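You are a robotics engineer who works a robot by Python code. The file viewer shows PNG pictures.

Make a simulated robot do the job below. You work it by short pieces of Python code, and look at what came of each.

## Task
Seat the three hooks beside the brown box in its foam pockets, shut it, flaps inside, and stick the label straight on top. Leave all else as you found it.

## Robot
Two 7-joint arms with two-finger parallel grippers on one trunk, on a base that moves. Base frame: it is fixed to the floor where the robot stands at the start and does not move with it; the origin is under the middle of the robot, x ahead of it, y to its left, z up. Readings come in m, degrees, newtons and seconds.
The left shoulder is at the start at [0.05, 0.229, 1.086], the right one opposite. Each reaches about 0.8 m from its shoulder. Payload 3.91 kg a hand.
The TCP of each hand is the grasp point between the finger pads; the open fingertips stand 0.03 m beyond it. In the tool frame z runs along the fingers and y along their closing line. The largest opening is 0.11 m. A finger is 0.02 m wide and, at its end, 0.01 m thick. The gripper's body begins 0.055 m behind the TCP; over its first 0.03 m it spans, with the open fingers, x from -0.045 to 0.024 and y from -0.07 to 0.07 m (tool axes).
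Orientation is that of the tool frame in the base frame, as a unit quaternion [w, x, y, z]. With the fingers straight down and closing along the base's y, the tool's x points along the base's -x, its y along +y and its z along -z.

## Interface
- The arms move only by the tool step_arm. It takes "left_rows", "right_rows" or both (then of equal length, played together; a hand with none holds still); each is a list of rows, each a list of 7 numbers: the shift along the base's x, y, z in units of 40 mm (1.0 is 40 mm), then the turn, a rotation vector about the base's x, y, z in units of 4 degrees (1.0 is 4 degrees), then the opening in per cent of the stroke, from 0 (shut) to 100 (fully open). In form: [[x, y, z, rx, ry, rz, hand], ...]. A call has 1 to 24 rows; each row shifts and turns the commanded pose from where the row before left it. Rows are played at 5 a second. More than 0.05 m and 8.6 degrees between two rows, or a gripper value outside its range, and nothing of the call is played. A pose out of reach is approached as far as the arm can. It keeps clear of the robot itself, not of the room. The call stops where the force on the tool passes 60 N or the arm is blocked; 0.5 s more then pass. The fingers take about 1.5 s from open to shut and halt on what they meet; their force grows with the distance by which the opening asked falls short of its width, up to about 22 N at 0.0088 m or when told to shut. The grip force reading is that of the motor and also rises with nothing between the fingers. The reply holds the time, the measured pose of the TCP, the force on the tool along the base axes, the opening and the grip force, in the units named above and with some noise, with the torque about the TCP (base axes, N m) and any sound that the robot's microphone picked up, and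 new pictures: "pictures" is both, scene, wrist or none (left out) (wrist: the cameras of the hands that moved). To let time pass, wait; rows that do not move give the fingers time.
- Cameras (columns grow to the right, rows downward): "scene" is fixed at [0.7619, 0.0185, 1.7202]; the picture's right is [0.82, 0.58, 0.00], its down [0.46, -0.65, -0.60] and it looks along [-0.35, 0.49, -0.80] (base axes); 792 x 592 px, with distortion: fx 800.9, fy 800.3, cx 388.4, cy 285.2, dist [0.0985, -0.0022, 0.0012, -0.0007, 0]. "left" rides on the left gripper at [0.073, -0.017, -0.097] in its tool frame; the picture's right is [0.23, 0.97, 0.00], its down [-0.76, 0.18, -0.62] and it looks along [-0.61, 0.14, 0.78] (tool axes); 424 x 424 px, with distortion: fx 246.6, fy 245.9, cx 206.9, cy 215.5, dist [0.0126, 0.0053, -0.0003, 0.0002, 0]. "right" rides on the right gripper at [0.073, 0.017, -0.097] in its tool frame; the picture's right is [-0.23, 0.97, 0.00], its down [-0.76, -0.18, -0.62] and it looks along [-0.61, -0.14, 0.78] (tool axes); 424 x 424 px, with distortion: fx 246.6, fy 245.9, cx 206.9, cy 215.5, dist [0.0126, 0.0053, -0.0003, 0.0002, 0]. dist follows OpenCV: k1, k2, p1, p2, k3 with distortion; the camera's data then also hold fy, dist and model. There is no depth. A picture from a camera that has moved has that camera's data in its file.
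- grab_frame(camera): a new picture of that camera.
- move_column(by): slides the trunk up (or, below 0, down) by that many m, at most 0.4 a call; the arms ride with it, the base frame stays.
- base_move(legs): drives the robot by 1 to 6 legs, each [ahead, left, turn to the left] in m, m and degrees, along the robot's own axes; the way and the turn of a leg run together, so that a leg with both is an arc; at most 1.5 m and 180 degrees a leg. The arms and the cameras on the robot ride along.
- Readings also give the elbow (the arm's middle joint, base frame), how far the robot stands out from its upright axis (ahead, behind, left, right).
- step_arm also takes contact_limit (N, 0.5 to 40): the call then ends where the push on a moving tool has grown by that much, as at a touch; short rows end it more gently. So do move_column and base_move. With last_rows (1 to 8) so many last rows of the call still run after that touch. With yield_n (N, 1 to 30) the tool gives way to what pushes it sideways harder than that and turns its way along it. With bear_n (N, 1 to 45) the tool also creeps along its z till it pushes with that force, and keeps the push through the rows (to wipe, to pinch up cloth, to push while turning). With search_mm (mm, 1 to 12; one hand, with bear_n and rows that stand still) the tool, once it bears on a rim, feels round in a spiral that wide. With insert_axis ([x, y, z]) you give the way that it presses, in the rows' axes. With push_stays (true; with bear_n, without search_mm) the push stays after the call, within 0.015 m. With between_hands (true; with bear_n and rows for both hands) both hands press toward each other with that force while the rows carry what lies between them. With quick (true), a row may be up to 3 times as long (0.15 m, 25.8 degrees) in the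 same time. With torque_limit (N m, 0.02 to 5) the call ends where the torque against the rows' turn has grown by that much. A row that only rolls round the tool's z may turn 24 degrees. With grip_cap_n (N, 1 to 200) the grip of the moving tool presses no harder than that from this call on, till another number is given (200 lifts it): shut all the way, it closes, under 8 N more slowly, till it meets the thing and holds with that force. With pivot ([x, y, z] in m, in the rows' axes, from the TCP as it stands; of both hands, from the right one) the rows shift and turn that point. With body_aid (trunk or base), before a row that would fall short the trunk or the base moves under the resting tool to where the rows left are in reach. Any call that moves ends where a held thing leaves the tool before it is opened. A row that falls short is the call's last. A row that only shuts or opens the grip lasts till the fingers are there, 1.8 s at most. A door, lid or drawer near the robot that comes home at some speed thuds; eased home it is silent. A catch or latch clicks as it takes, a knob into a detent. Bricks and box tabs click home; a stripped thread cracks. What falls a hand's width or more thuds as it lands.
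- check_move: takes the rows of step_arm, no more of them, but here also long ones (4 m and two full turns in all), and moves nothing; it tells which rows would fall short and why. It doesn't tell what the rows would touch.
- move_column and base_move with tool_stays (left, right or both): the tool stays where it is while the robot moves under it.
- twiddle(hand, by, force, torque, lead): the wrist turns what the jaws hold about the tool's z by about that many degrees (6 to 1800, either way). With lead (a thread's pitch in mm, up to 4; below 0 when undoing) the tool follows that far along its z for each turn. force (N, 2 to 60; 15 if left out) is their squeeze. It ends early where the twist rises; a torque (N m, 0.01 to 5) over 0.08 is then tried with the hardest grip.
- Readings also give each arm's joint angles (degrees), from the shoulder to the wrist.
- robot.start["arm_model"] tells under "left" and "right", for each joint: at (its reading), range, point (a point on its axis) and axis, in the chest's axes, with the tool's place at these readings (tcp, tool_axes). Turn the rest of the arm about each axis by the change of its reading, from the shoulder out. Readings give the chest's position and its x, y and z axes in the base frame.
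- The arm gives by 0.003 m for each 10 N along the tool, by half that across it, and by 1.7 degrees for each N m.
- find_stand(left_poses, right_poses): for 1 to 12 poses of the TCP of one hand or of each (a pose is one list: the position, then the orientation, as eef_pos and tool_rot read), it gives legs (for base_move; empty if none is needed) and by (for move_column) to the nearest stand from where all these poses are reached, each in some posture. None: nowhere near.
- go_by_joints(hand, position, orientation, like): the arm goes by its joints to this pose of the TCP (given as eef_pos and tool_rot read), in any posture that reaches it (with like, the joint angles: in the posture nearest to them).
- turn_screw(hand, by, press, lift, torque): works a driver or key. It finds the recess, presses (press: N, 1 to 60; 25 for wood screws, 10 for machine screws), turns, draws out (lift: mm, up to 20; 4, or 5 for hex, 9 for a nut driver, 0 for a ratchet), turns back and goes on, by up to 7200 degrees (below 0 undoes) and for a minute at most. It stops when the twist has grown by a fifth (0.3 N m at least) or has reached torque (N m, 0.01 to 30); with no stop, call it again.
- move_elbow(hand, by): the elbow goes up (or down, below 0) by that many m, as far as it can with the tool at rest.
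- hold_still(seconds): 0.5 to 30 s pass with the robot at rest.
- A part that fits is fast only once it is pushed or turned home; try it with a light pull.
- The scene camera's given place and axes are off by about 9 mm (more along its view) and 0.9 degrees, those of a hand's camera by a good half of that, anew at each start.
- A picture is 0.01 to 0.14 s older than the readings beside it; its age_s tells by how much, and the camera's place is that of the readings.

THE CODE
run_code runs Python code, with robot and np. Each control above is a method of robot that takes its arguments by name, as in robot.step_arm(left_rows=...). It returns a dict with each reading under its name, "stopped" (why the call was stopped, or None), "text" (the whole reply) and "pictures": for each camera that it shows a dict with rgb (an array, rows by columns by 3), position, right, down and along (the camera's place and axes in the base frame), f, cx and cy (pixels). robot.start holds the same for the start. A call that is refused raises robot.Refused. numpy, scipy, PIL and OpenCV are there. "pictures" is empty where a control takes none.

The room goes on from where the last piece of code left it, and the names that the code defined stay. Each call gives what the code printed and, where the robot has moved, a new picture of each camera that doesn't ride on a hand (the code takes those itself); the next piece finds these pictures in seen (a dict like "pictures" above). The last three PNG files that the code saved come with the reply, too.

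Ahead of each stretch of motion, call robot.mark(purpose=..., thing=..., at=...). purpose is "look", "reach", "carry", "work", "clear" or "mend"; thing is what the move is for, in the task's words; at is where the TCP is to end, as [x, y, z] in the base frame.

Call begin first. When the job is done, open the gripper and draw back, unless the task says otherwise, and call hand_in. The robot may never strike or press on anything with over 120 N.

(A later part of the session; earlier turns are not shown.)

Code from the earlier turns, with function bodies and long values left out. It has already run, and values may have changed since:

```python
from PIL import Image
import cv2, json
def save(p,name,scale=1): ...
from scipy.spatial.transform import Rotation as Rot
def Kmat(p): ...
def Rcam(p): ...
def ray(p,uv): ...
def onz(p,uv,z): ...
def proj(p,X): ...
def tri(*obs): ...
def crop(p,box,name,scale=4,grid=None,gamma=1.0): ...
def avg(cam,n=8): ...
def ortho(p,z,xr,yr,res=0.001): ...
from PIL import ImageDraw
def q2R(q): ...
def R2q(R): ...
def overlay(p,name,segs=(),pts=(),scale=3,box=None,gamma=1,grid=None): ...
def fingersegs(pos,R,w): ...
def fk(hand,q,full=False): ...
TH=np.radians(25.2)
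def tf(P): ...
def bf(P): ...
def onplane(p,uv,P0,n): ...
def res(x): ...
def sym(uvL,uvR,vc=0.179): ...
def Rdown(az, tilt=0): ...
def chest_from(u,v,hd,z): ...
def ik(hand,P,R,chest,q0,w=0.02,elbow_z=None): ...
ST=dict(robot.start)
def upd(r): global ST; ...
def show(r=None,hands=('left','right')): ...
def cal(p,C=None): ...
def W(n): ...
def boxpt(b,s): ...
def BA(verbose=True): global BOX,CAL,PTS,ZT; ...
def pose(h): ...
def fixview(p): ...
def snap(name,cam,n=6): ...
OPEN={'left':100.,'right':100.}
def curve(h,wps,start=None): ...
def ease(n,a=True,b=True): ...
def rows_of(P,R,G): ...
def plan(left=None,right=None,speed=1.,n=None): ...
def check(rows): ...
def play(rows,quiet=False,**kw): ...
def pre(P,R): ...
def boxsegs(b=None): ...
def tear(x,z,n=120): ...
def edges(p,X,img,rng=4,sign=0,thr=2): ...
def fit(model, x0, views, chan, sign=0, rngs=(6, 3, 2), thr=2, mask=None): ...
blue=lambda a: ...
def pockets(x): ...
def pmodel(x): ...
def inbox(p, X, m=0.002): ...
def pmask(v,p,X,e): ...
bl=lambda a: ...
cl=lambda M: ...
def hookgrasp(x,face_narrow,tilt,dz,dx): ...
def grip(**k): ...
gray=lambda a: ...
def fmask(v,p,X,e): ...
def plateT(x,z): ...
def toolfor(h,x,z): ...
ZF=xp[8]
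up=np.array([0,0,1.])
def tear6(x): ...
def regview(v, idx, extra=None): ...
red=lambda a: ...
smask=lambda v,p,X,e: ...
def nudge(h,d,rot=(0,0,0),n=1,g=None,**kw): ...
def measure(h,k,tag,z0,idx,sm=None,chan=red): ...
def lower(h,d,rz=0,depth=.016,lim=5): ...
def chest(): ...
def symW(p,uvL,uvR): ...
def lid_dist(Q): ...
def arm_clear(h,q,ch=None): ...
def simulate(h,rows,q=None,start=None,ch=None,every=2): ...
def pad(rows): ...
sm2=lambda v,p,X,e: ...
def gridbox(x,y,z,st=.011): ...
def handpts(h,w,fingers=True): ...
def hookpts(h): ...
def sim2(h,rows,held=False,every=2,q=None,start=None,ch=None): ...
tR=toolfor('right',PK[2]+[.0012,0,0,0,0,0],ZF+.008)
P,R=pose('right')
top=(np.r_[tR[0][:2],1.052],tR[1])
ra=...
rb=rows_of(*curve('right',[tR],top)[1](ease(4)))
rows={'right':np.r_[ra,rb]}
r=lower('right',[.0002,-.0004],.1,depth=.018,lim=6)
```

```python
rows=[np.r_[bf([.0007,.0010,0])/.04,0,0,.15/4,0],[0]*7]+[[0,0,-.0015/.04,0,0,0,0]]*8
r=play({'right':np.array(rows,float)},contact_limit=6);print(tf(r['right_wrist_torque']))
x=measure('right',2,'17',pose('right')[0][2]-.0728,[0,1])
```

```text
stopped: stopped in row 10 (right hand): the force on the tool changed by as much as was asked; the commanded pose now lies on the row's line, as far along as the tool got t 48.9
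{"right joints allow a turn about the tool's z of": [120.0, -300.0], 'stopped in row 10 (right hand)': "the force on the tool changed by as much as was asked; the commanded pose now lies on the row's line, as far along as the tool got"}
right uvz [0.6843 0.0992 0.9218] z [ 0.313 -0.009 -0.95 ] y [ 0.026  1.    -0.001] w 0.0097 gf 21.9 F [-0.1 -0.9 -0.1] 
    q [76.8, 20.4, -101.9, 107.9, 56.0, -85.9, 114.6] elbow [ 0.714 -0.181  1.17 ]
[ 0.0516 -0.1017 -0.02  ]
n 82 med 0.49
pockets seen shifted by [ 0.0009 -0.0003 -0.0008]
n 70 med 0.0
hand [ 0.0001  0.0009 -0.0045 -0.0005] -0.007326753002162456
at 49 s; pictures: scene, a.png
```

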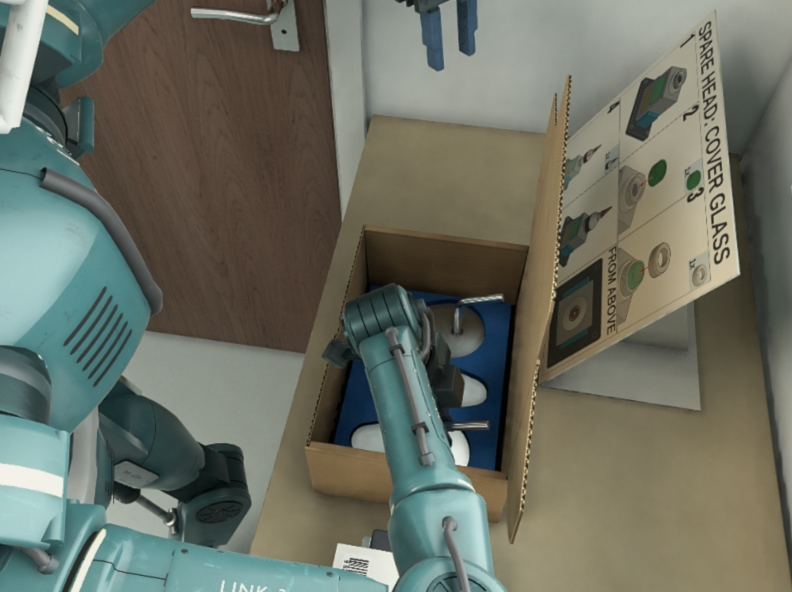

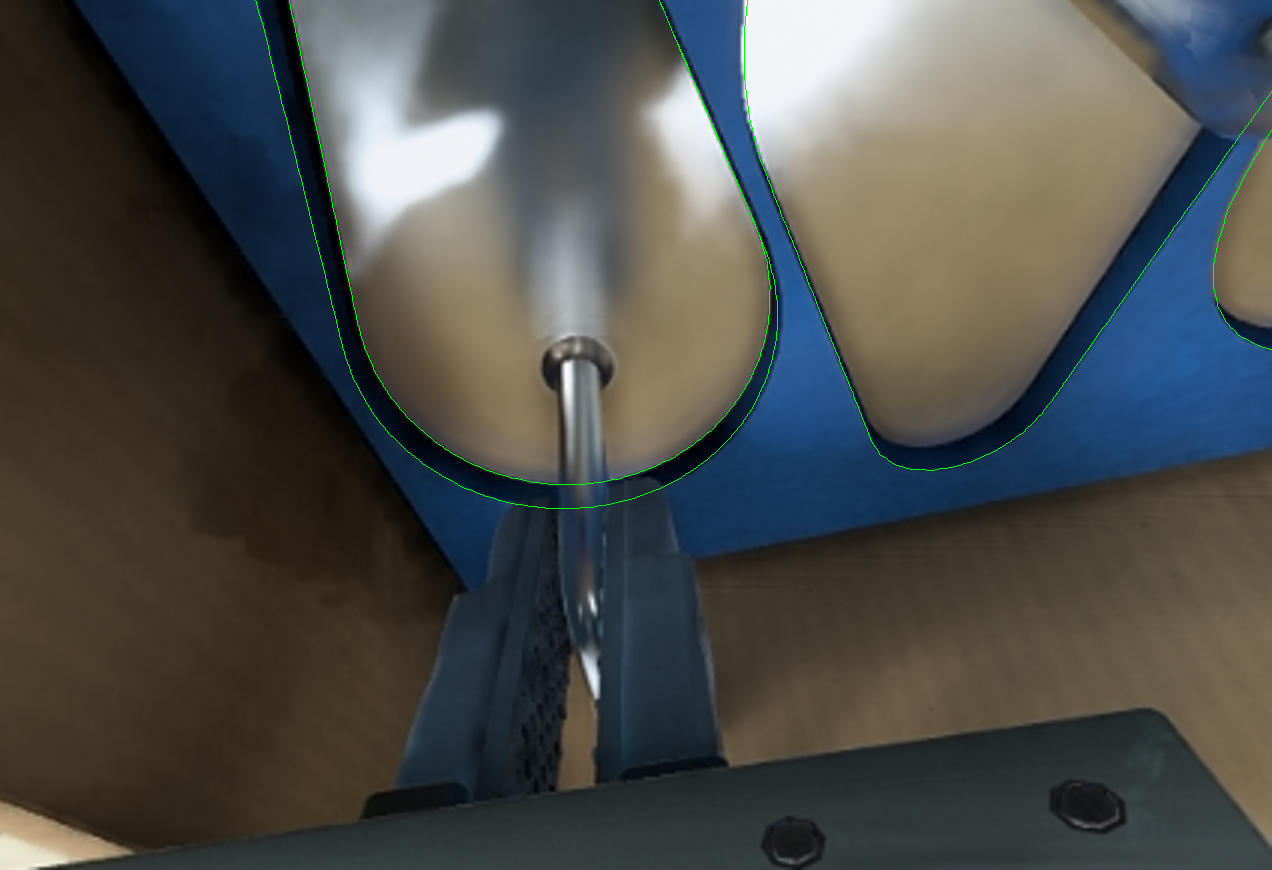

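```python
def setbox():
    global EU,EV,BC
    a=BOX[2];EU=bf([np.cos(a),np.sin(a),0]);EV=bf([-np.sin(a),np.cos(a),0]);BC=bf([BOX[0],BOX[1],0])
setbox()
def B(a,b,z): return BC+EU*a+EV*b+up*z
def toB(P):
    d=np.array(P)-BC;return np.stack([d@EU,d@EV,d[...,2]],-1)
def rect(p,O,ex,ey,xr,yr,res,name=None,step=.02):
    xs=np.arange(xr[0],xr[1],res);ys=np.arange(yr[1],yr[0],-res);X,Y=np.meshgrid(xs,ys)
    P=O+X[...,None]*ex+Y[...,None]*ey
    Xc=(P.reshape(-1,3)-p['position'])@Rcam(p).T
    x=Xc[:,0]/Xc[:,2];y=Xc[:,1]/Xc[:,2];r2=x*x+y*y;k1,k2,p1,p2,k3=p['dist'];f=1+k1*r2+k2*r2*r2
    u=p['f']*(x*f+2*p1*x*y+p2*(r2+2*x*x))+p['cx'];v=p['fy']*(y*f+p1*(r2+2*y*y)+2*p2*x*y)+p['cy'];u[(Xc[:,2]<=.01)|(r2>3)]=-10
    im=Image.fromarray(cv2.remap(np.asarray(p['rgb']).astype(np.float32),u.reshape(X.shape).astype(np.float32),v.reshape(X.shape).astype(np.float32),cv2.INTER_CUBIC).clip(0,255).astype(np.uint8))
    d=ImageDraw.Draw(im)
    for gx in np.arange(np.ceil(xr[0]/step)*step,xr[1],step):
        d.text(((gx-xr[0])/res,0),'%d'%round(gx*1000),fill=(255,0,0))
        for gy in np.arange(np.ceil(yr[0]/step)*step,yr[1],step):
            a,b=(gx-xr[0])/res,(yr[1]-gy)/res;d.ellipse([a-1,b-1,a+1,b+1],fill=(255,0,0))
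    for gy in np.arange(np.ceil(yr[0]/step)*step,yr[1],step): d.text((0,(yr[1]-gy)/res),'%d'%round(gy*1000),fill=(255,0,0))
    if name: im.save(name)
    return im
def hcat(ims,name): Image.fromarray(np.concatenate([np.array(i) for i in ims],1)).save(name)
hcat([rect(W(v),B(.1015,0,0),EV,up,(.08,.28),(.92,1.14),.0003) for v in('L3','L10')],'a.png')
rect(W('R10c'),B(0,0,.9576),EV,EU,(-.08,.08),(-.125,-.08),.00015,'b.png',.01)
rect(W('S0'),B(0,0,.9576),EV,EU,(-.17,.17),(-.12,.12),.00025,'c.png',.01)
print('crease',toB(onplane(W('L3'),[(235,223),(235.3,282)],B(.1015,0,0),EU)),'hinge',toB(onplane(W('L3'),[(234,222.7),(140,262.5)],B(.1015,0,0),EU)))
print('L2 rim',toB(onz(W('L2'),[(230.7,138),(230.5,144.7),(226.7,145),(394,140.5),(394,148)],.9576)))
```

```text
crease [[0.1015 0.1422 0.9582]
 [0.1015 0.1444 1.048 ]] hinge [[ 0.1015  0.1402  0.9569]
 [ 0.1015 -0.1329  0.956 ]]
L2 rim [[-0.101  -0.1454  0.9576]
 [-0.1008 -0.1536  0.9576]
 [-0.1045 -0.1541  0.9576]
 [ 0.0464 -0.1451  0.9576]
 [ 0.0514 -0.1538  0.9576]]
at 49 s; pictures: a.png, b.png, c.png
```

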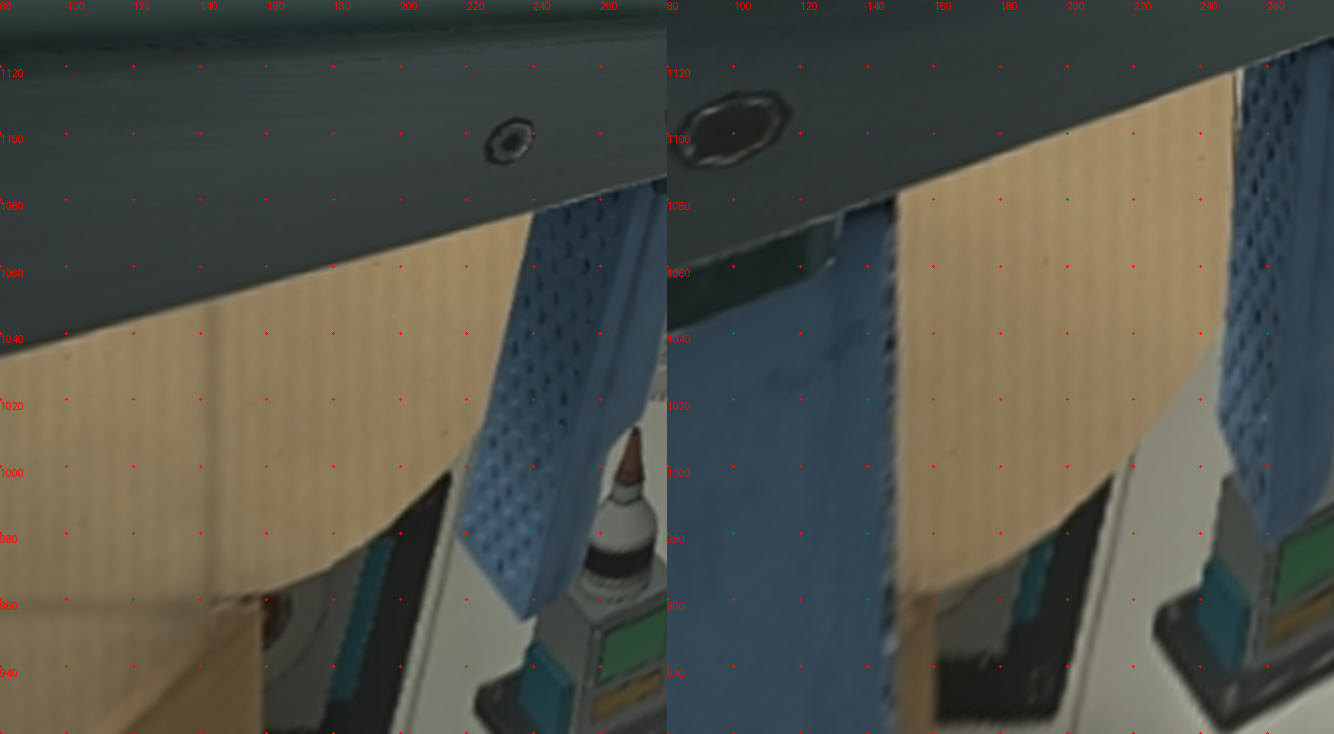

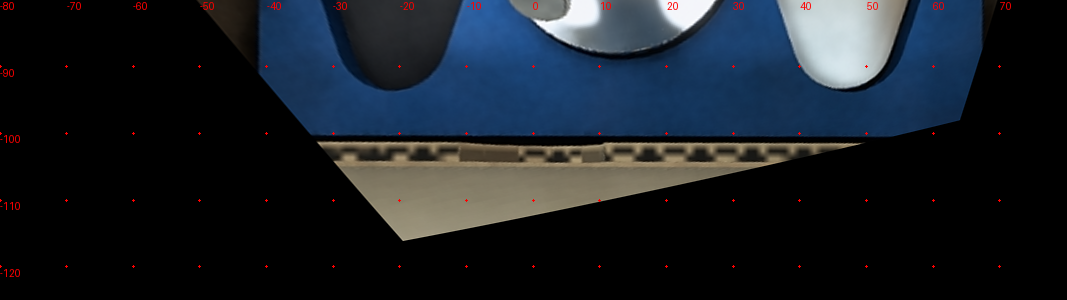

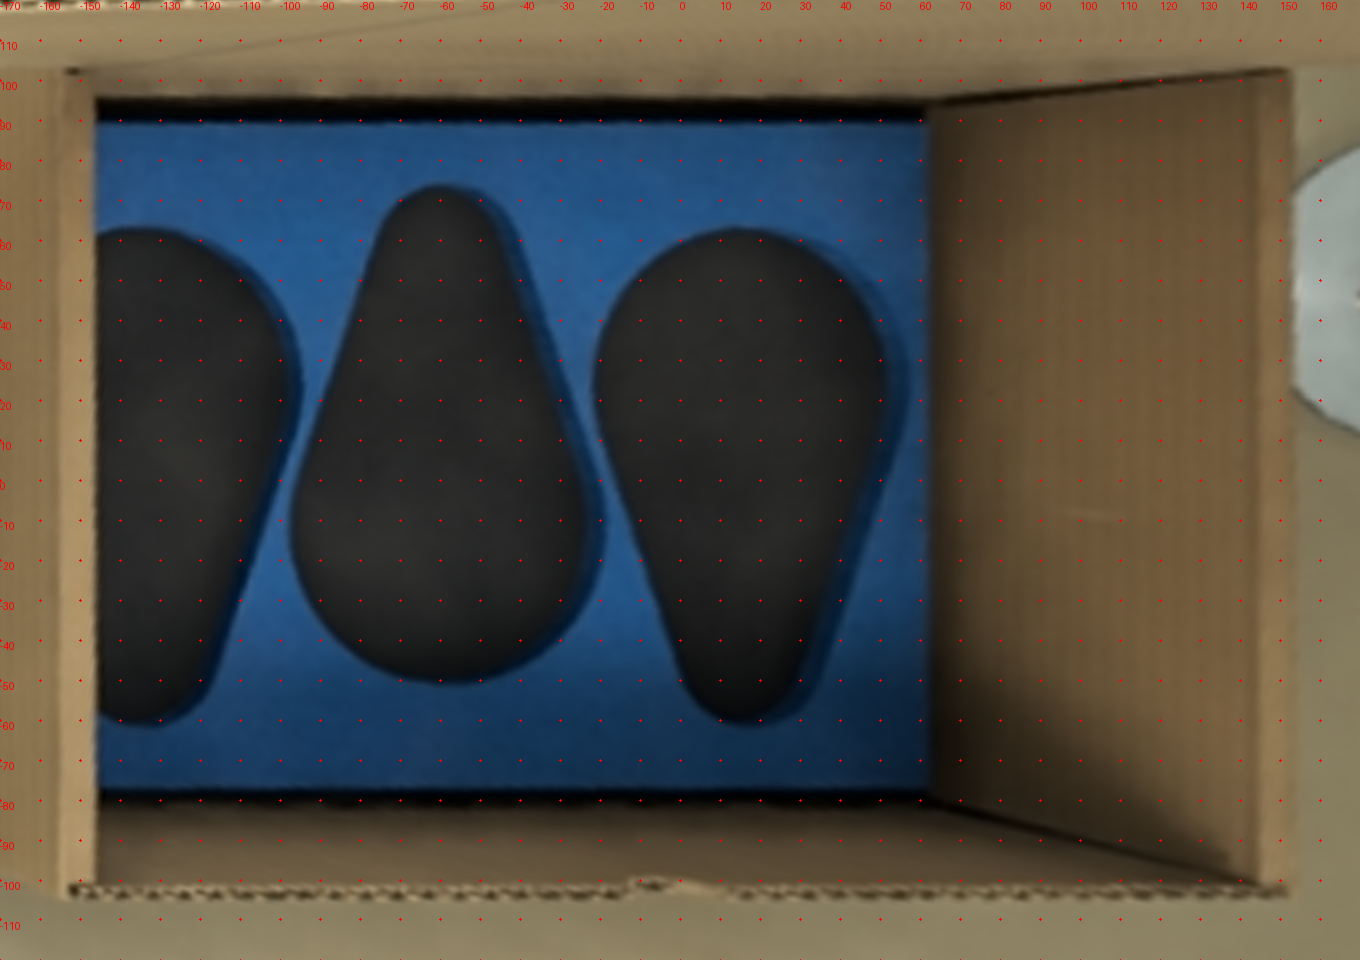

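```python
HA,HZ,B0,LL=.1045,.9585,.1415,.203
def lidax(th):
    t=np.radians(th);return -np.sin(t)*EU+np.cos(t)*up,-np.cos(t)*EU-np.sin(t)*up
def wingpose(sg,th,ph,tau,w=.09,s=.148,back=0):
    es,en=lidax(th);p=np.radians(ph);t=np.radians(tau)
    ew=sg*np.cos(p)*EV+np.sin(p)*en
    z=-(np.cos(t)*es+np.sin(t)*ew);x=np.cos(t)*ew-np.sin(t)*es
    return B(HA,sg*B0,HZ)+s*es+w*ew-z*back,np.array([x,np.cross(z,x),z]).T
WING=[(0,0),(.035,.011),(.055,.024),(.07,.04),(.1055,.09),(.1055,.159),(0,.203)]
def lidsegs(th,phL,phR,ps):
    es,en=lidax(th);H=B(HA,0,HZ);o=[[H+EV*b+es*s for b,s in((-B0,0),(B0,0),(B0,LL),(-B0,LL),(-B0,0))]]
    for sg,ph in((1,phL),(-1,phR)):
        ew=sg*np.cos(np.radians(ph))*EV+np.sin(np.radians(ph))*en
        o.append([H+sg*B0*EV+s*es+w*ew for w,s in WING])
    ef=lidax(th+ps)[0];C=H+es*LL
    o.append([C+EV*b+ef*s for b,s in((-B0,0),(-.1306,.072),(.1306,.072),(B0,0))])
    return o
print('door',tf(onz(W('S0'),[(52,320),(304,353)],0)),'handle',tf(onplane(W('S0'),[(192,12),(275,18)],bf([0,.63,0]),bf([0,1,0]))))
AZB=np.degrees(BOX[2])
STAND2=(.15,.06,-3.)
ch2=chest_from(*STAND2,1.241);C1,R1=chest()
def ride(P,R): return ch2[0]+ch2[1]@R1.T@(P-C1),ch2[1]@R1.T@R
liftR=(bf([.665,.07,1.09]),Rdown(25,14))
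qR=ik('right',*liftR,chest(),ST['right_joint angles'])[0]
for h,sg,st0,q,tend in(('left',1,ride(*pose('left')),ST['left_joint angles'],22),('right',-1,ride(*liftR),qR,5)):
    print(h,tf(st0[0]))
    w=[wingpose(sg,0,0,12,back=.07),wingpose(sg,0,0,12)]+[wingpose(sg,0,p,12) for p in(30,60,92)]+[wingpose(sg,t,92,12+(tend-12)*t/40) for t in(20,40)]
    q=simulate(h,rows_of(*curve(h,w,st0)[1](ease(30))),q=q,start=st0,ch=ch2,every=3)
overlay(W('S0'),'a.png',lidsegs(0,0,0,0),box=(450,50,620,560),scale=2.5)
```

```text
door [[-0.3501  0.7085  0.    ]
 [ 0.3076  0.7071  0.    ]] handle [[0.2635 0.63   1.0298]
 [0.384  0.63   1.0342]]
left [0.6683 0.3536 1.148 ]
2 [0.752 0.418 1.174] [  91.   41.  -61.   48.   82. -109.  -73.] 0.0 elbow [0.466 0.464 1.255] lid 0.19
5 [0.768 0.416 1.11 ] [  86.   38.  -63.   41.   81. -103.  -85.] 0.0 elbow [0.475 0.451 1.233] lid 0.154
8 [0.747 0.408 1.106] [  81.   46.  -60.   59.   83. -100.  -60.] 0.0 elbow [0.448 0.486 1.215] lid 0.148
11 [0.716 0.399 1.106] [ 77.  54. -58.  76.  84. -98. -33.] 0.0 elbow [0.418 0.516 1.205] lid 0.151
14 [0.694 0.378 1.106] [ 74.  57. -58.  88.  82. -96.  -6.] 0.0 elbow [0.404 0.527 1.202] lid 0.149
17 [0.685 0.348 1.106] [ 74.  55. -58.  94.  78. -97.  19.] 0.0 elbow [0.411 0.521 1.199] lid 0.141
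20 [0.677 0.323 1.106] [  74.   52.  -59.   98.   74. -101.   44.] 0.0 elbow [0.423 0.509 1.196] lid 0.141
23 [0.644 0.323 1.08 ] [ 64.  65. -59. 120.  60. -84.  55.] 0.0 elbow [0.363 0.552 1.186] lid 0.218
26 [0.616 0.324 1.043] [ 50.  75. -64. 134.  29. -67.  72.] 0.0 elbow [0.309 0.575 1.184] lid 0.293
29 [0.603 0.324 1.014] [ 38.  76. -68. 136.  -4. -62.  90.] 0.0 elbow [0.291 0.579 1.172] lid 0.331
right [ 0.5274 -0.0284  1.0916]
2 [ 0.611 -0.046  1.134] [ 95.  32. -81. 105.  86. -91.  50.] 0.0 elbow [ 0.452 -0.333  1.266] lid 0.238
5 [ 0.694 -0.058  1.163] [ 96.  26. -79.  80.  91. -91.   8.] 0.0 elbow [ 0.467 -0.303  1.274] lid 0.205
8 [ 0.745 -0.062  1.174] [ 97.  17. -78.  56.  93. -94. -30.] 0.0 elbow [ 0.484 -0.257  1.281] lid 0.199
11 [ 0.761 -0.062  1.171] [ 97.   9. -78.  39.  95. -98. -60.] 0.0 elbow [ 0.492 -0.216  1.285] lid 0.196
14 [ 0.747 -0.042  1.106] [ 90.  14. -79.  55.  92. -90. -38.] 0.0 elbow [ 0.49  -0.245  1.247] lid 0.147
17 [ 0.707 -0.03   1.106] [ 90.  21. -80.  75.  88. -87.  -1.] 0.0 elbow [ 0.48  -0.277  1.245] lid 0.149
20 [ 0.684 -0.001  1.106] [ 91.  19. -82.  82.  83. -88.  32.] 0.0 elbow [ 0.483 -0.267  1.249] lid 0.145
23 [0.677 0.041 1.106] [ 92.  10. -83.  78.  80. -91.  60.] 0.0 elbow [ 0.494 -0.223  1.255] lid 0.138
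26 [0.628 0.047 1.067] [ 89.  15. -90. 102.  61. -88.  88.] 0.0 elbow [ 0.489 -0.247  1.235] lid 0.224
29 [0.599 0.047 1.014] [  83.   14. -102.  114.   34.  -90.  105.] 0.0 elbow [ 0.487 -0.245  1.201] lid 0.291
at 49 s; pictures: a.png
```

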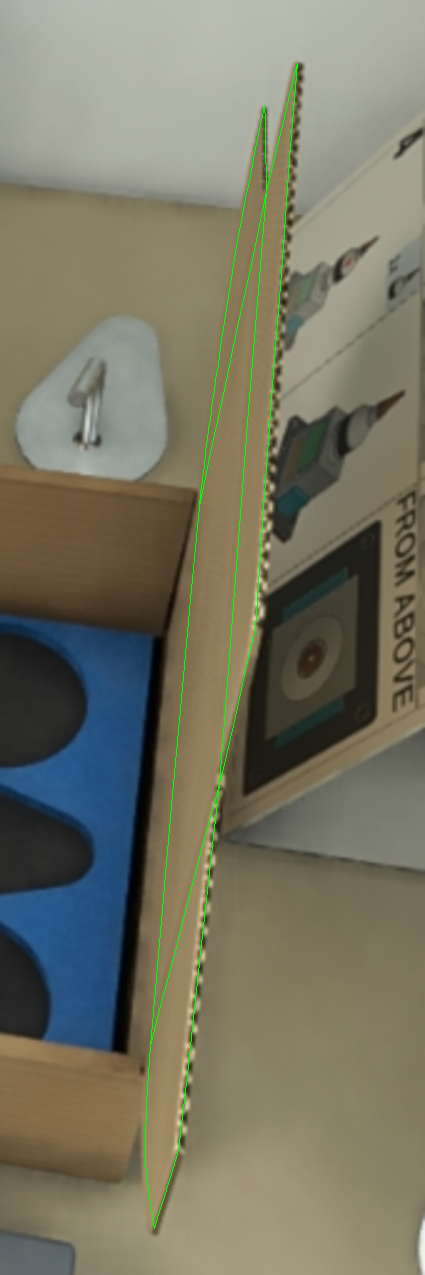

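```python
P,R=pose('right')
robot.mark(purpose='clear',thing='hook',at=liftR[0].tolist())
grip(right=30,quiet=True)
rows=plan(right=[(P+bf([-.004,0,.06]),R,30),liftR],speed=.8)
if check(rows):
    r=play(rows)
    save(snap('R18','right'),'a.png',2);save(snap('L18','left'),'b.png',2);snap('S18','scene')
```

```text
8 rows: every row is in reach
stopped: None t 51.6
{"right joints allow a turn about the tool's z of": [90.0, -260.0]}
right uvz [0.6658 0.07   1.092 ] z [ 0.212  0.108 -0.971] y [-0.43   0.903  0.006] w 0.0325 gf 0.0 F [0.3 0.5 0.5] 
    q [92.4, 31.4, -85.1, 122.5, 81.4, -92.7, 85.5] elbow [ 0.716 -0.235  1.254]
at 52 s; pictures: scene, a.png, b.png
```

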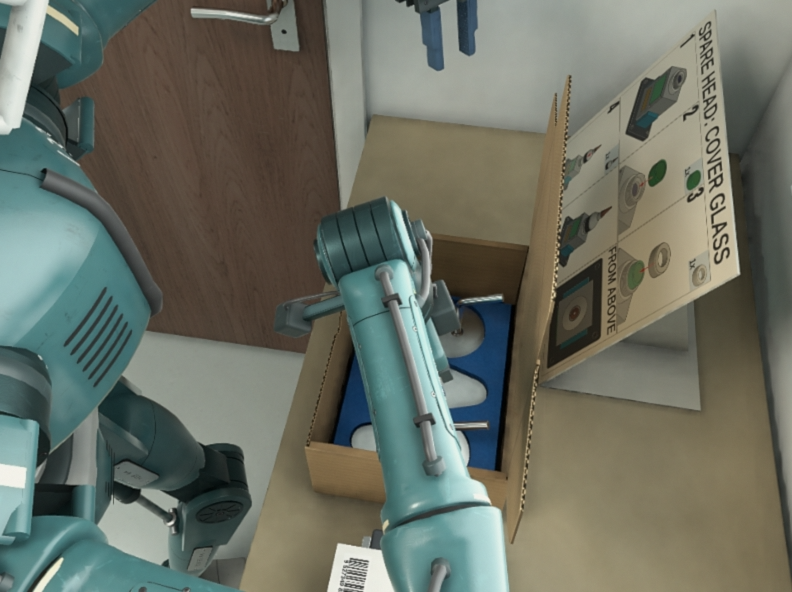

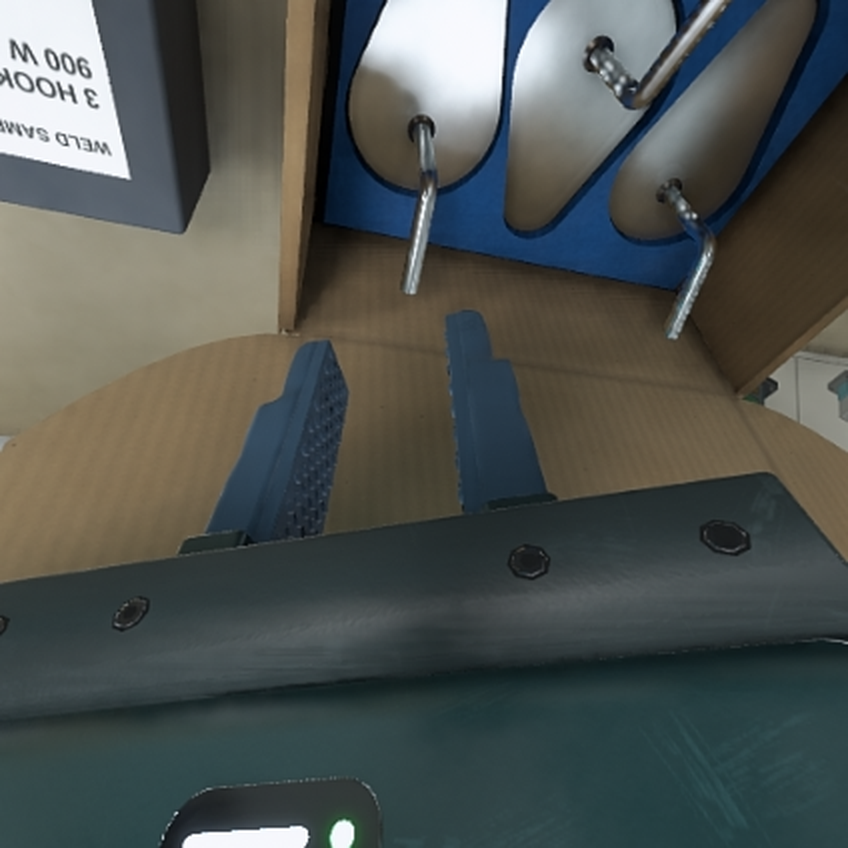

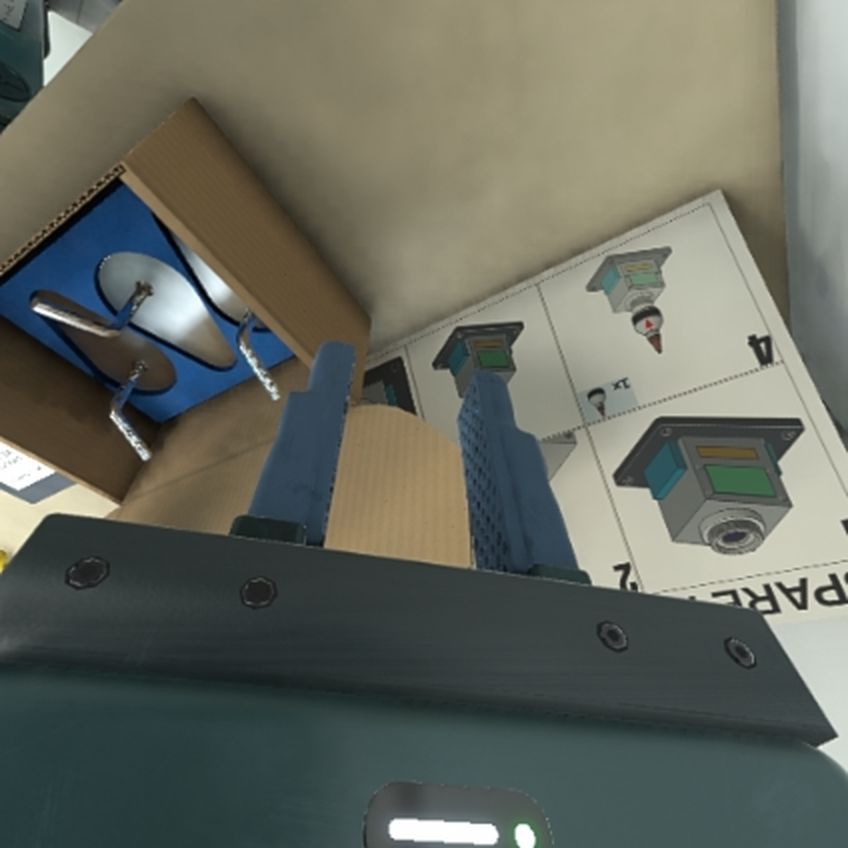

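```python
STAND2=(.155,.06,-1.)
def leg_to(stand):
    x,y,hd=ST['robot x, y, heading'];C,_=chest_from(*stand,0)
    th=np.radians(stand[2]-hd)+TH;d=Rot.from_euler('z',-hd,degrees=True).apply(C-[x,y,0])[:2]
    Vm=np.array([[np.sin(th),-(1-np.cos(th))],[1-np.cos(th),np.sin(th)]])/th
    return [*np.linalg.solve(Vm,d),np.degrees(th)]
leg=leg_to(STAND2);print(leg)
C1,R1=chest();mn=1
for t in np.linspace(.1,1,6):
    th=np.radians(leg[2])*t;Vm=np.array([[np.sin(th),-(1-np.cos(th))],[1-np.cos(th),np.sin(th)]])/th
    C=C1+R1@np.r_[Vm@np.array(leg[:2])*t,0];Rz=Rot.from_euler('z',th).as_matrix()
    o=[]
    for h in('left','right'):
        P,R=pose(h);H=tf((handpts(h,.035)@R.T+P-C1)@Rz.T+C);o+=[min(lid_dist(Q) for Q in H)]
    mn=min(mn,*o);print(np.round(o,3))
if mn>.015:
    robot.mark(purpose='reach',thing='side flaps of the box',at=((pose('left')[0]-C1)@Rz.T+C).tolist())
    r=robot.base_move(legs=[leg]);show(r);print(r['robot x, y, heading'],tf(r['chest position']))
    snap('R19','right');snap('L19','left');snap('S19','scene')
    overlay(W('R19'),'a.png',lidsegs(0,0,0,0),list(PTS.values()),scale=3,box=(0,0,424,300),grid=20);overlay(W('L19'),'b.png',lidsegs(0,0,0,0),scale=3,box=(0,0,424,310),grid=20)
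```

```text
[np.float64(-0.116993974079371), np.float64(0.08055131247879219), np.float64(-21.599999999999994)]
[0.102 0.073]
[0.088 0.094]
[0.079 0.118]
[0.075 0.142]
[0.072 0.168]
[0.069 0.195]
stopped: None t 53.5
left uvz [0.6705 0.3678 1.1475] z [ 0.074 -0.166 -0.983] y [0.921 0.39  0.004] w 0.0356 gf 0.0 F [-0.3  0.  -1. ] 
    q [79.1, 54.9, -56.7, 88.7, 88.8, -105.3, -33.0] elbow [0.411 0.528 1.214]
right uvz [ 0.5386 -0.0177  1.0905] z [ 0.236  0.017 -0.972] y [-0.059  0.998  0.003] w 0.0325 gf 0.0 F [ 0.3 -0.   0.2] 
    q [92.3, 31.4, -85.2, 122.5, 81.3, -92.7, 85.6] elbow [ 0.472 -0.321  1.255]
[0.1192, 0.1241, 23.8] [0.1586 0.0622 1.2398]
at 53 s; pictures: scene, a.png, b.png
```

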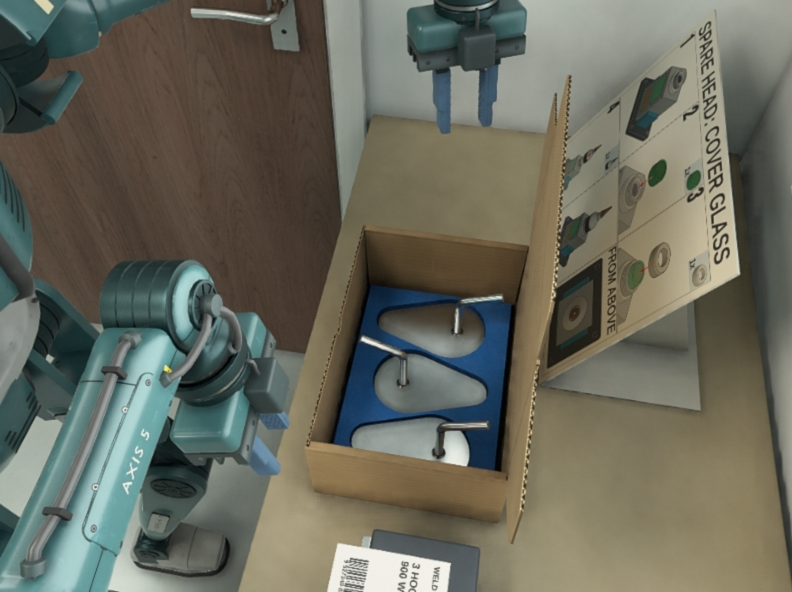

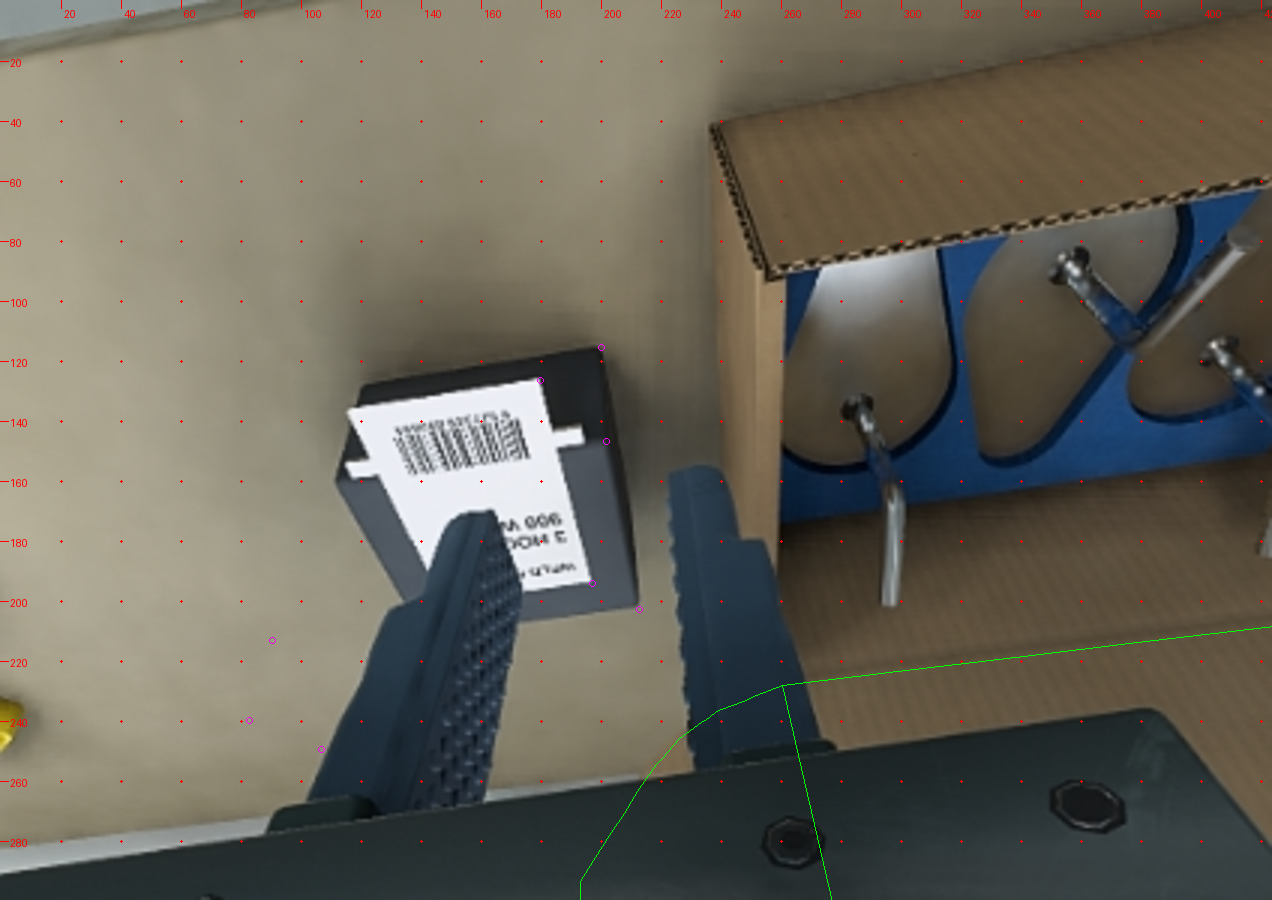

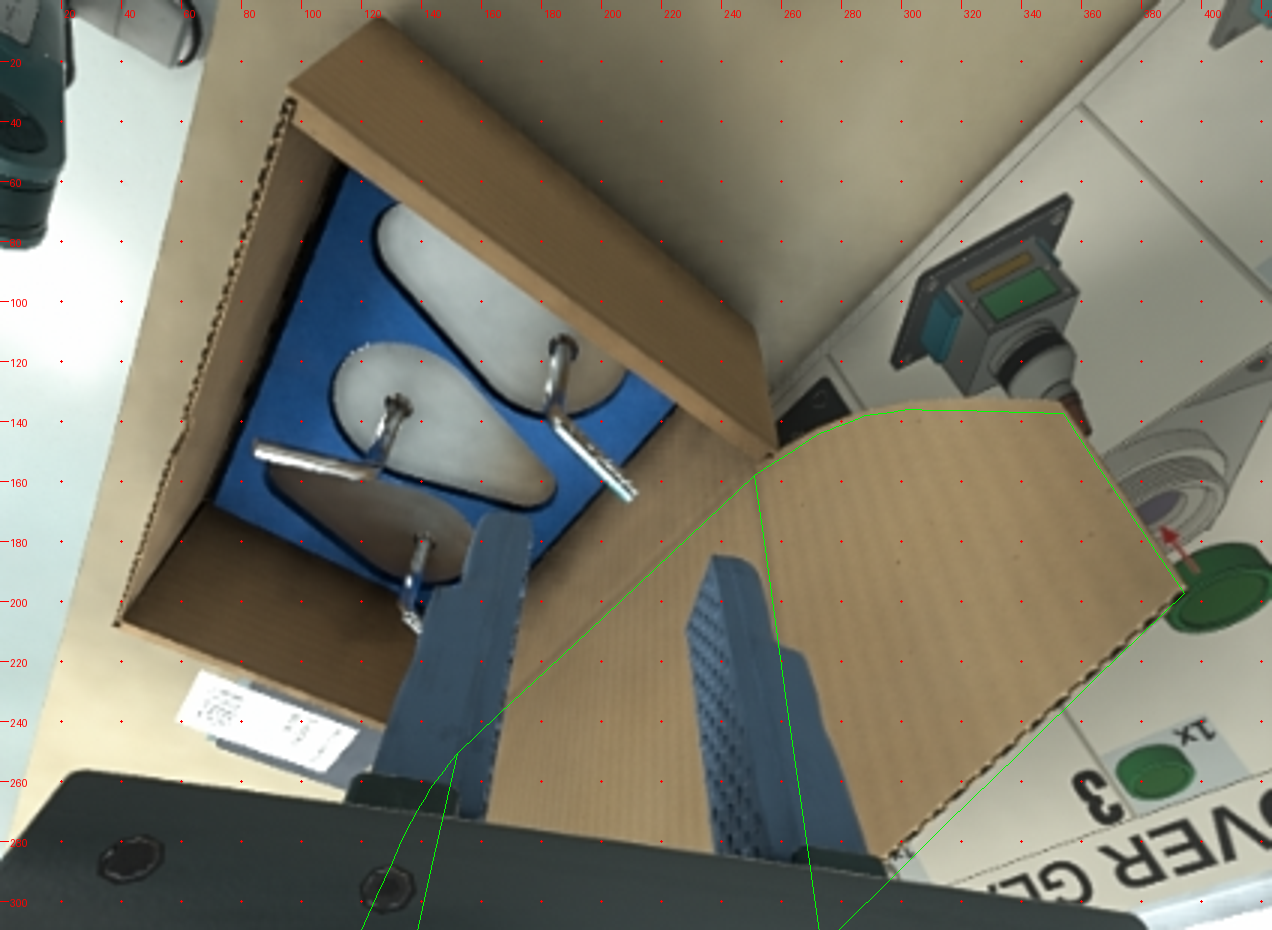

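```python
def chain(h,segs,start=None):
    # segs: list of (waypoints, rows)
    out=[];g0=OPEN[h];cur=start or pose(h)
    for w,n in segs:
        out.append(rows_of(*curve(h,w,cur)[1](ease(n))));cur=w[-1][:2];OPEN[h]=out[-1][-1,6]
    OPEN[h]=g0;r=np.concatenate(out)
    print(h,'max step',(np.linalg.norm(r[:,:3],axis=1).max()*40).round(1),(np.linalg.norm(r[:,3:6],axis=1).max()*4).round(1))
    return r
rows={h:chain(h,[([(*wingpose(sg,0,8,12,back=.068),32),(*wingpose(sg,0,0,12,back=.06),32)],13),([wingpose(sg,0,0,12)],4)]) for h,sg in(('left',1),('right',-1))}
for h in rows: sim2(h,rows[h],every=2)
if check(rows):
    robot.mark(purpose='reach',thing='side flaps of the box',at=wingpose(1,0,0,12)[0].tolist())
    r=play(rows)
    for h,sg in(('left',1),('right',-1)): print(toB(pose(h)[0]),toB(wingpose(sg,0,0,12)[0]))
    snap('R20','right');snap('L20','left');snap('S20','scene')
    overlay(W('R20'),'a.png',lidsegs(0,0,0,0),scale=2.5,box=(0,0,424,300));overlay(W('L20'),'b.png',lidsegs(0,0,0,0),scale=2.5,box=(0,0,424,310))
```

```text
left max step 21.3 2.3
right max step 29.2 7.5
1 [0.689 0.384 1.156] [  81.   53.  -57.   81.   88. -107.  -41.] 0.0 elbow [0.422 0.521 1.22 ] arm 0.175 hand 0.047 low 1.124
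3 [0.714 0.405 1.165] [  85.   49.  -58.   70.   86. -108.  -52.] 0.0 elbow [0.437 0.507 1.23 ] arm 0.184 hand 0.023 low 1.134
5 [0.735 0.42  1.171] [  88.   45.  -59.   59.   84. -109.  -62.] 0.0 elbow [0.451 0.492 1.241] arm 0.193 hand 0.015 low 1.139
7 [0.75  0.428 1.173] [  90.   42.  -61.   50.   82. -109.  -72.] 0.0 elbow [0.464 0.475 1.251] arm 0.197 hand 0.019 low 1.141
9 [0.761 0.428 1.172] [  92.   38.  -62.   42.   81. -109.  -80.] 0.0 elbow [0.475 0.46  1.259] arm 0.194 hand 0.021 low 1.14
11 [0.768 0.427 1.167] [  93.   36.  -63.   37.   80. -109.  -86.] 0.0 elbow [0.481 0.448 1.262] arm 0.188 hand 0.021 low 1.135
13 [0.769 0.425 1.154] [  91.   36.  -63.   38.   81. -107.  -86.] 0.0 elbow [0.481 0.45  1.255] arm 0.18 hand 0.017 low 1.123
15 [0.768 0.416 1.115] [  86.   38.  -62.   43.   81. -104.  -84.] 0.0 elbow [0.476 0.457 1.232] arm 0.156 hand 0.017 low 1.084
16 [0.768 0.415 1.106] [  85.   38.  -62.   44.   81. -103.  -84.] 0.0 elbow [0.476 0.459 1.227] arm 0.151 hand 0.017 low 1.075
1 [ 0.571 -0.028  1.116] [ 94.  33. -83. 116.  85. -92.  68.] 0.0 elbow [ 0.466 -0.33   1.262] arm 0.258 hand 0.163 low 1.084
3 [ 0.617 -0.041  1.144] [ 95.  34. -80. 105.  89. -91.  42.] 0.0 elbow [ 0.464 -0.332  1.268] arm 0.234 hand 0.115 low 1.112
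5 [ 0.659 -0.051  1.161] [ 96.  32. -78.  93.  92. -92.  17.] 0.0 elbow [ 0.469 -0.323  1.271] arm 0.217 hand 0.072 low 1.129
7 [ 0.696 -0.057  1.17 ] [ 96.  28. -77.  80.  94. -93.  -7.] 0.0 elbow [ 0.479 -0.305  1.272] arm 0.207 hand 0.038 low 1.138
9 [ 0.73  -0.061  1.173] [ 96.  22. -77.  66.  95. -96. -30.] 0.0 elbow [ 0.491 -0.277  1.275] arm 0.2 hand 0.021 low 1.141
11 [ 0.757 -0.061  1.169] [ 96.  16. -77.  51.  95. -98. -51.] 0.0 elbow [ 0.501 -0.243  1.278] arm 0.194 hand 0.02 low 1.137
13 [ 0.761 -0.058  1.154] [ 95.  15. -78.  49.  95. -97. -55.] 0.0 elbow [ 0.503 -0.237  1.272] arm 0.184 hand 0.017 low 1.123
15 [ 0.761 -0.05   1.115] [ 91.  15. -79.  51.  94. -93. -54.] 0.0 elbow [ 0.504 -0.239  1.252] arm 0.157 hand 0.017 low 1.084
16 [ 0.761 -0.048  1.106] [ 91.  15. -79.  51.  93. -92. -54.] 0.0 elbow [ 0.504 -0.238  1.247] arm 0.151 hand 0.017 low 1.075
17 rows: every row is in reach
stopped: None t 57.3
{"left joints allow a turn about the tool's z of": [90.0, -250.0], "right joints allow a turn about the tool's z of": [220.0, -110.0]}
left uvz [0.7666 0.414  1.1041] z [-0.007 -0.211 -0.978] y [ 1.    -0.013 -0.004] w 0.0356 gf 0.1 F [-0.1  0.6  0.3] 
    q [83.8, 38.0, -59.9, 45.3, 80.0, -103.7, -82.8] elbow [0.478 0.458 1.222]
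right uvz [ 0.7612 -0.0478  1.1059] z [ 0.001  0.209 -0.978] y [-1.     0.017  0.003] w 0.0355 gf 0.2 F [-0.4  0.8  0.3] 
    q [90.9, 14.9, -79.4, 51.2, 93.8, -92.2, -53.9] elbow [ 0.507 -0.238  1.247]
[0.1027 0.2308 1.1041] [0.1045 0.2315 1.1065]
[ 0.1043 -0.231   1.1059] [ 0.1045 -0.2315  1.1065]
at 57 s; pictures: scene, a.png, b.png
```

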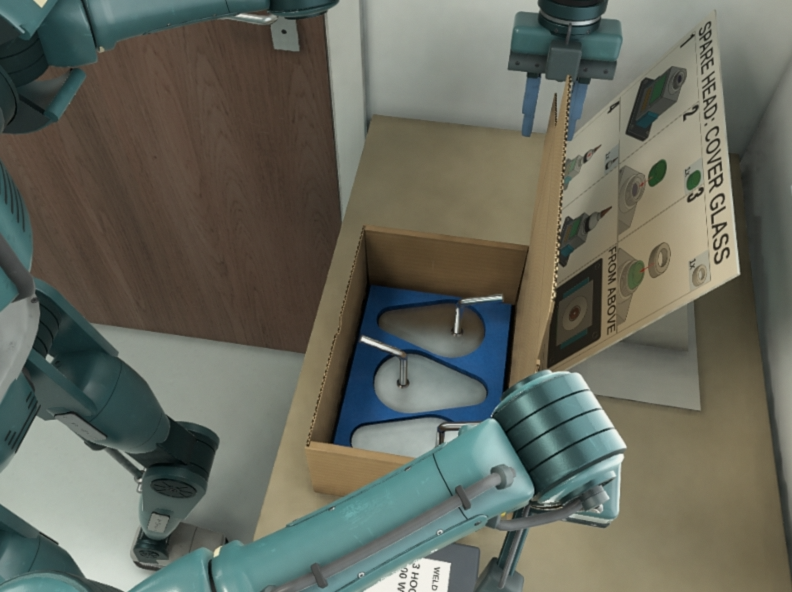

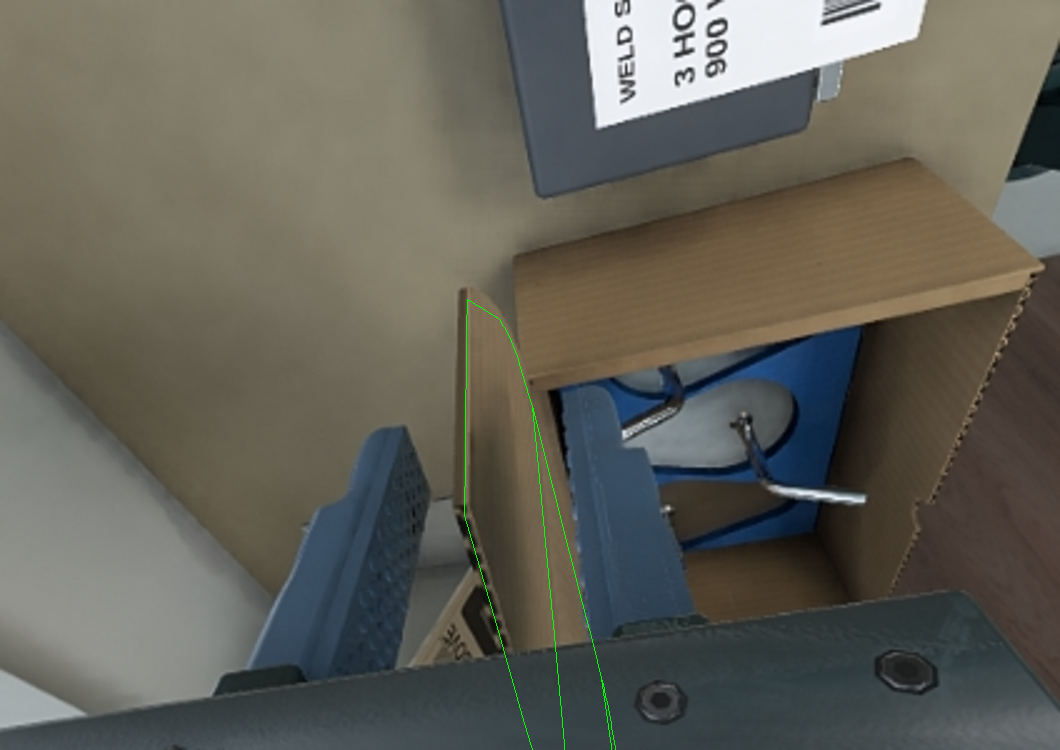

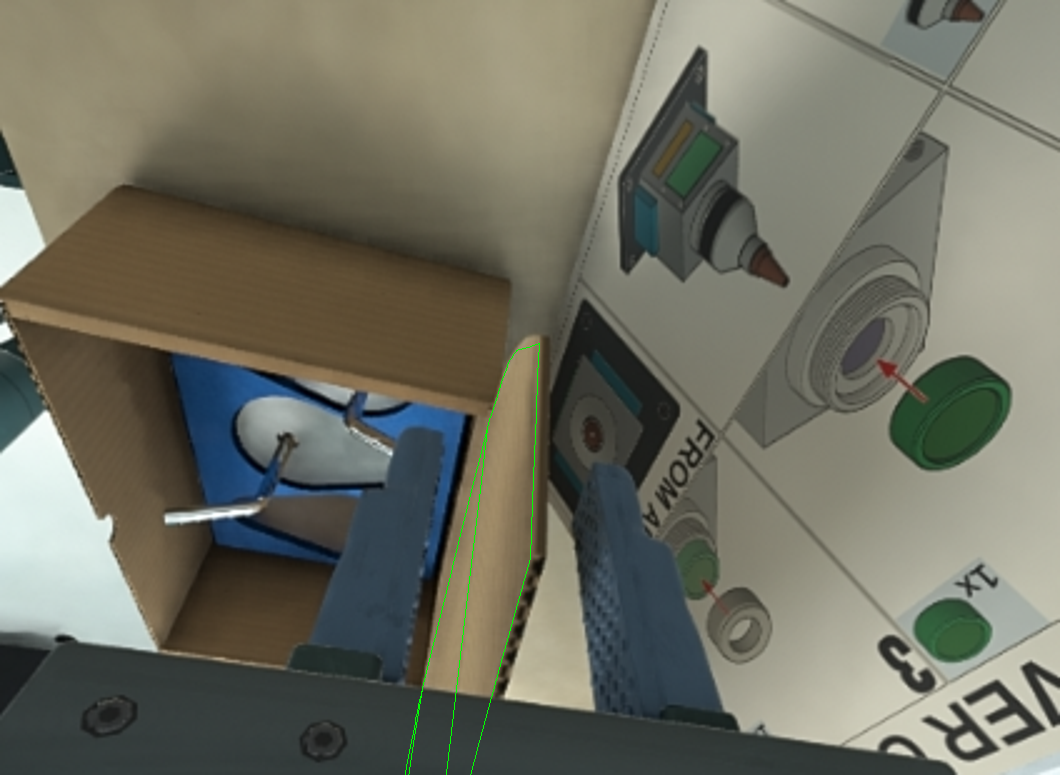

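```python
HA=.105
def along(h,fn,n,corr=.6,g=None,a=True,b=True):
    ts=ease(n,a,b);PR=[fn(t) for t in ts];P=np.array([p for p,_ in PR]);R=[r for _,r in PR]
    Pm,Rm=pose(h);P[0]=P[0]+corr*(Pm-P[0])
    R[0]=Rot.from_rotvec(corr*Rot.from_matrix(Rm@R[0].T).as_rotvec()).as_matrix()@R[0]
    return rows_of(P,Rot.from_matrix(R),np.full(n+1,OPEN[h] if g is None else g))
robot.mark(purpose='work',thing='side flaps of the box',at=wingpose(1,0,93,12)[0].tolist())
r=grip(left=0,right=0,grip_cap_n=4)
rows={h:along(h,lambda t:wingpose(sg,0,93*t,12),14) for h,sg in(('left',1),('right',-1))}
if check(rows) and max(ST['left_gripper_width'],ST['right_gripper_width'])<.012:
    r=play(rows)
    for h,sg in(('left',1),('right',-1)): print(toB(pose(h)[0]),toB(wingpose(sg,0,93,12)[0]),tf(ST[h+'_wrist_torque']))
    snap('R21','right');snap('L21','left');snap('S21','scene')
    overlay(W('R21'),'a.png',lidsegs(0,93,93,0),scale=2.5,box=(0,0,424,300));overlay(W('L21'),'b.png',lidsegs(0,93,93,0),scale=2.5,box=(0,0,424,310))
```

```text
stopped: None t 59.6
{'left_mean force': [0.15, 0.07, 0.08], 'right_mean force': [0.06, -0.08, 0.03], "left joints allow a turn about the tool's z of": [90.0, -250.0], "right joints allow a turn about the tool's z of": [220.0, -110.0]}
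left uvz [0.7672 0.4139 1.1056] z [-0.006 -0.205 -0.979] y [ 1.    -0.016 -0.002] w 0.0029 gf 9.6 F [ 0.5 -0.2 -0.1] 
    q [84.0, 37.8, -60.0, 45.1, 79.7, -103.7, -83.1] elbow [0.475 0.458 1.22 ]
right uvz [ 0.7613 -0.0479  1.1059] z [ 0.002  0.21  -0.978] y [-1.     0.014  0.001] w 0.0025 gf 17.2 F [-0.9 -0.2  0.1] 
    q [90.9, 15.0, -79.4, 51.4, 93.7, -92.1, -53.9] elbow [ 0.507 -0.238  1.247]
14 rows: every row is in reach
stopped: None t 62.9
{"left joints allow a turn about the tool's z of": [220.0, -130.0], "right joints allow a turn about the tool's z of": [100.0, -240.0]}
left uvz [0.6791 0.3231 1.1061] z [ 0.208  0.006 -0.978] y [-0.037  0.999 -0.002] w 0.0028 gf 8.7 F [-1.1 -0.  -0.6] 
    q [73.7, 50.0, -58.0, 98.8, 72.8, -102.2, 45.7] elbow [0.428 0.511 1.189]
right uvz [0.6738 0.0473 1.107 ] z [ 0.204 -0.014 -0.979] y [ 0.068  0.998 -0.   ] w 0.0028 gf 3.7 F [ 2.4 -0.3  0.4] 
    q [93.5, 11.9, -84.9, 82.1, 81.2, -92.6, 71.8] elbow [ 0.508 -0.221  1.257]
[0.0166 0.1386 1.1061] [0.0151 0.1368 1.1065] [-0.0484 -0.0325 -0.07  ]
[ 0.0155 -0.1373  1.107 ] [ 0.0151 -0.1368  1.1065] [0.   0.   0.01]
at 63 s; pictures: scene, a.png, b.png
```

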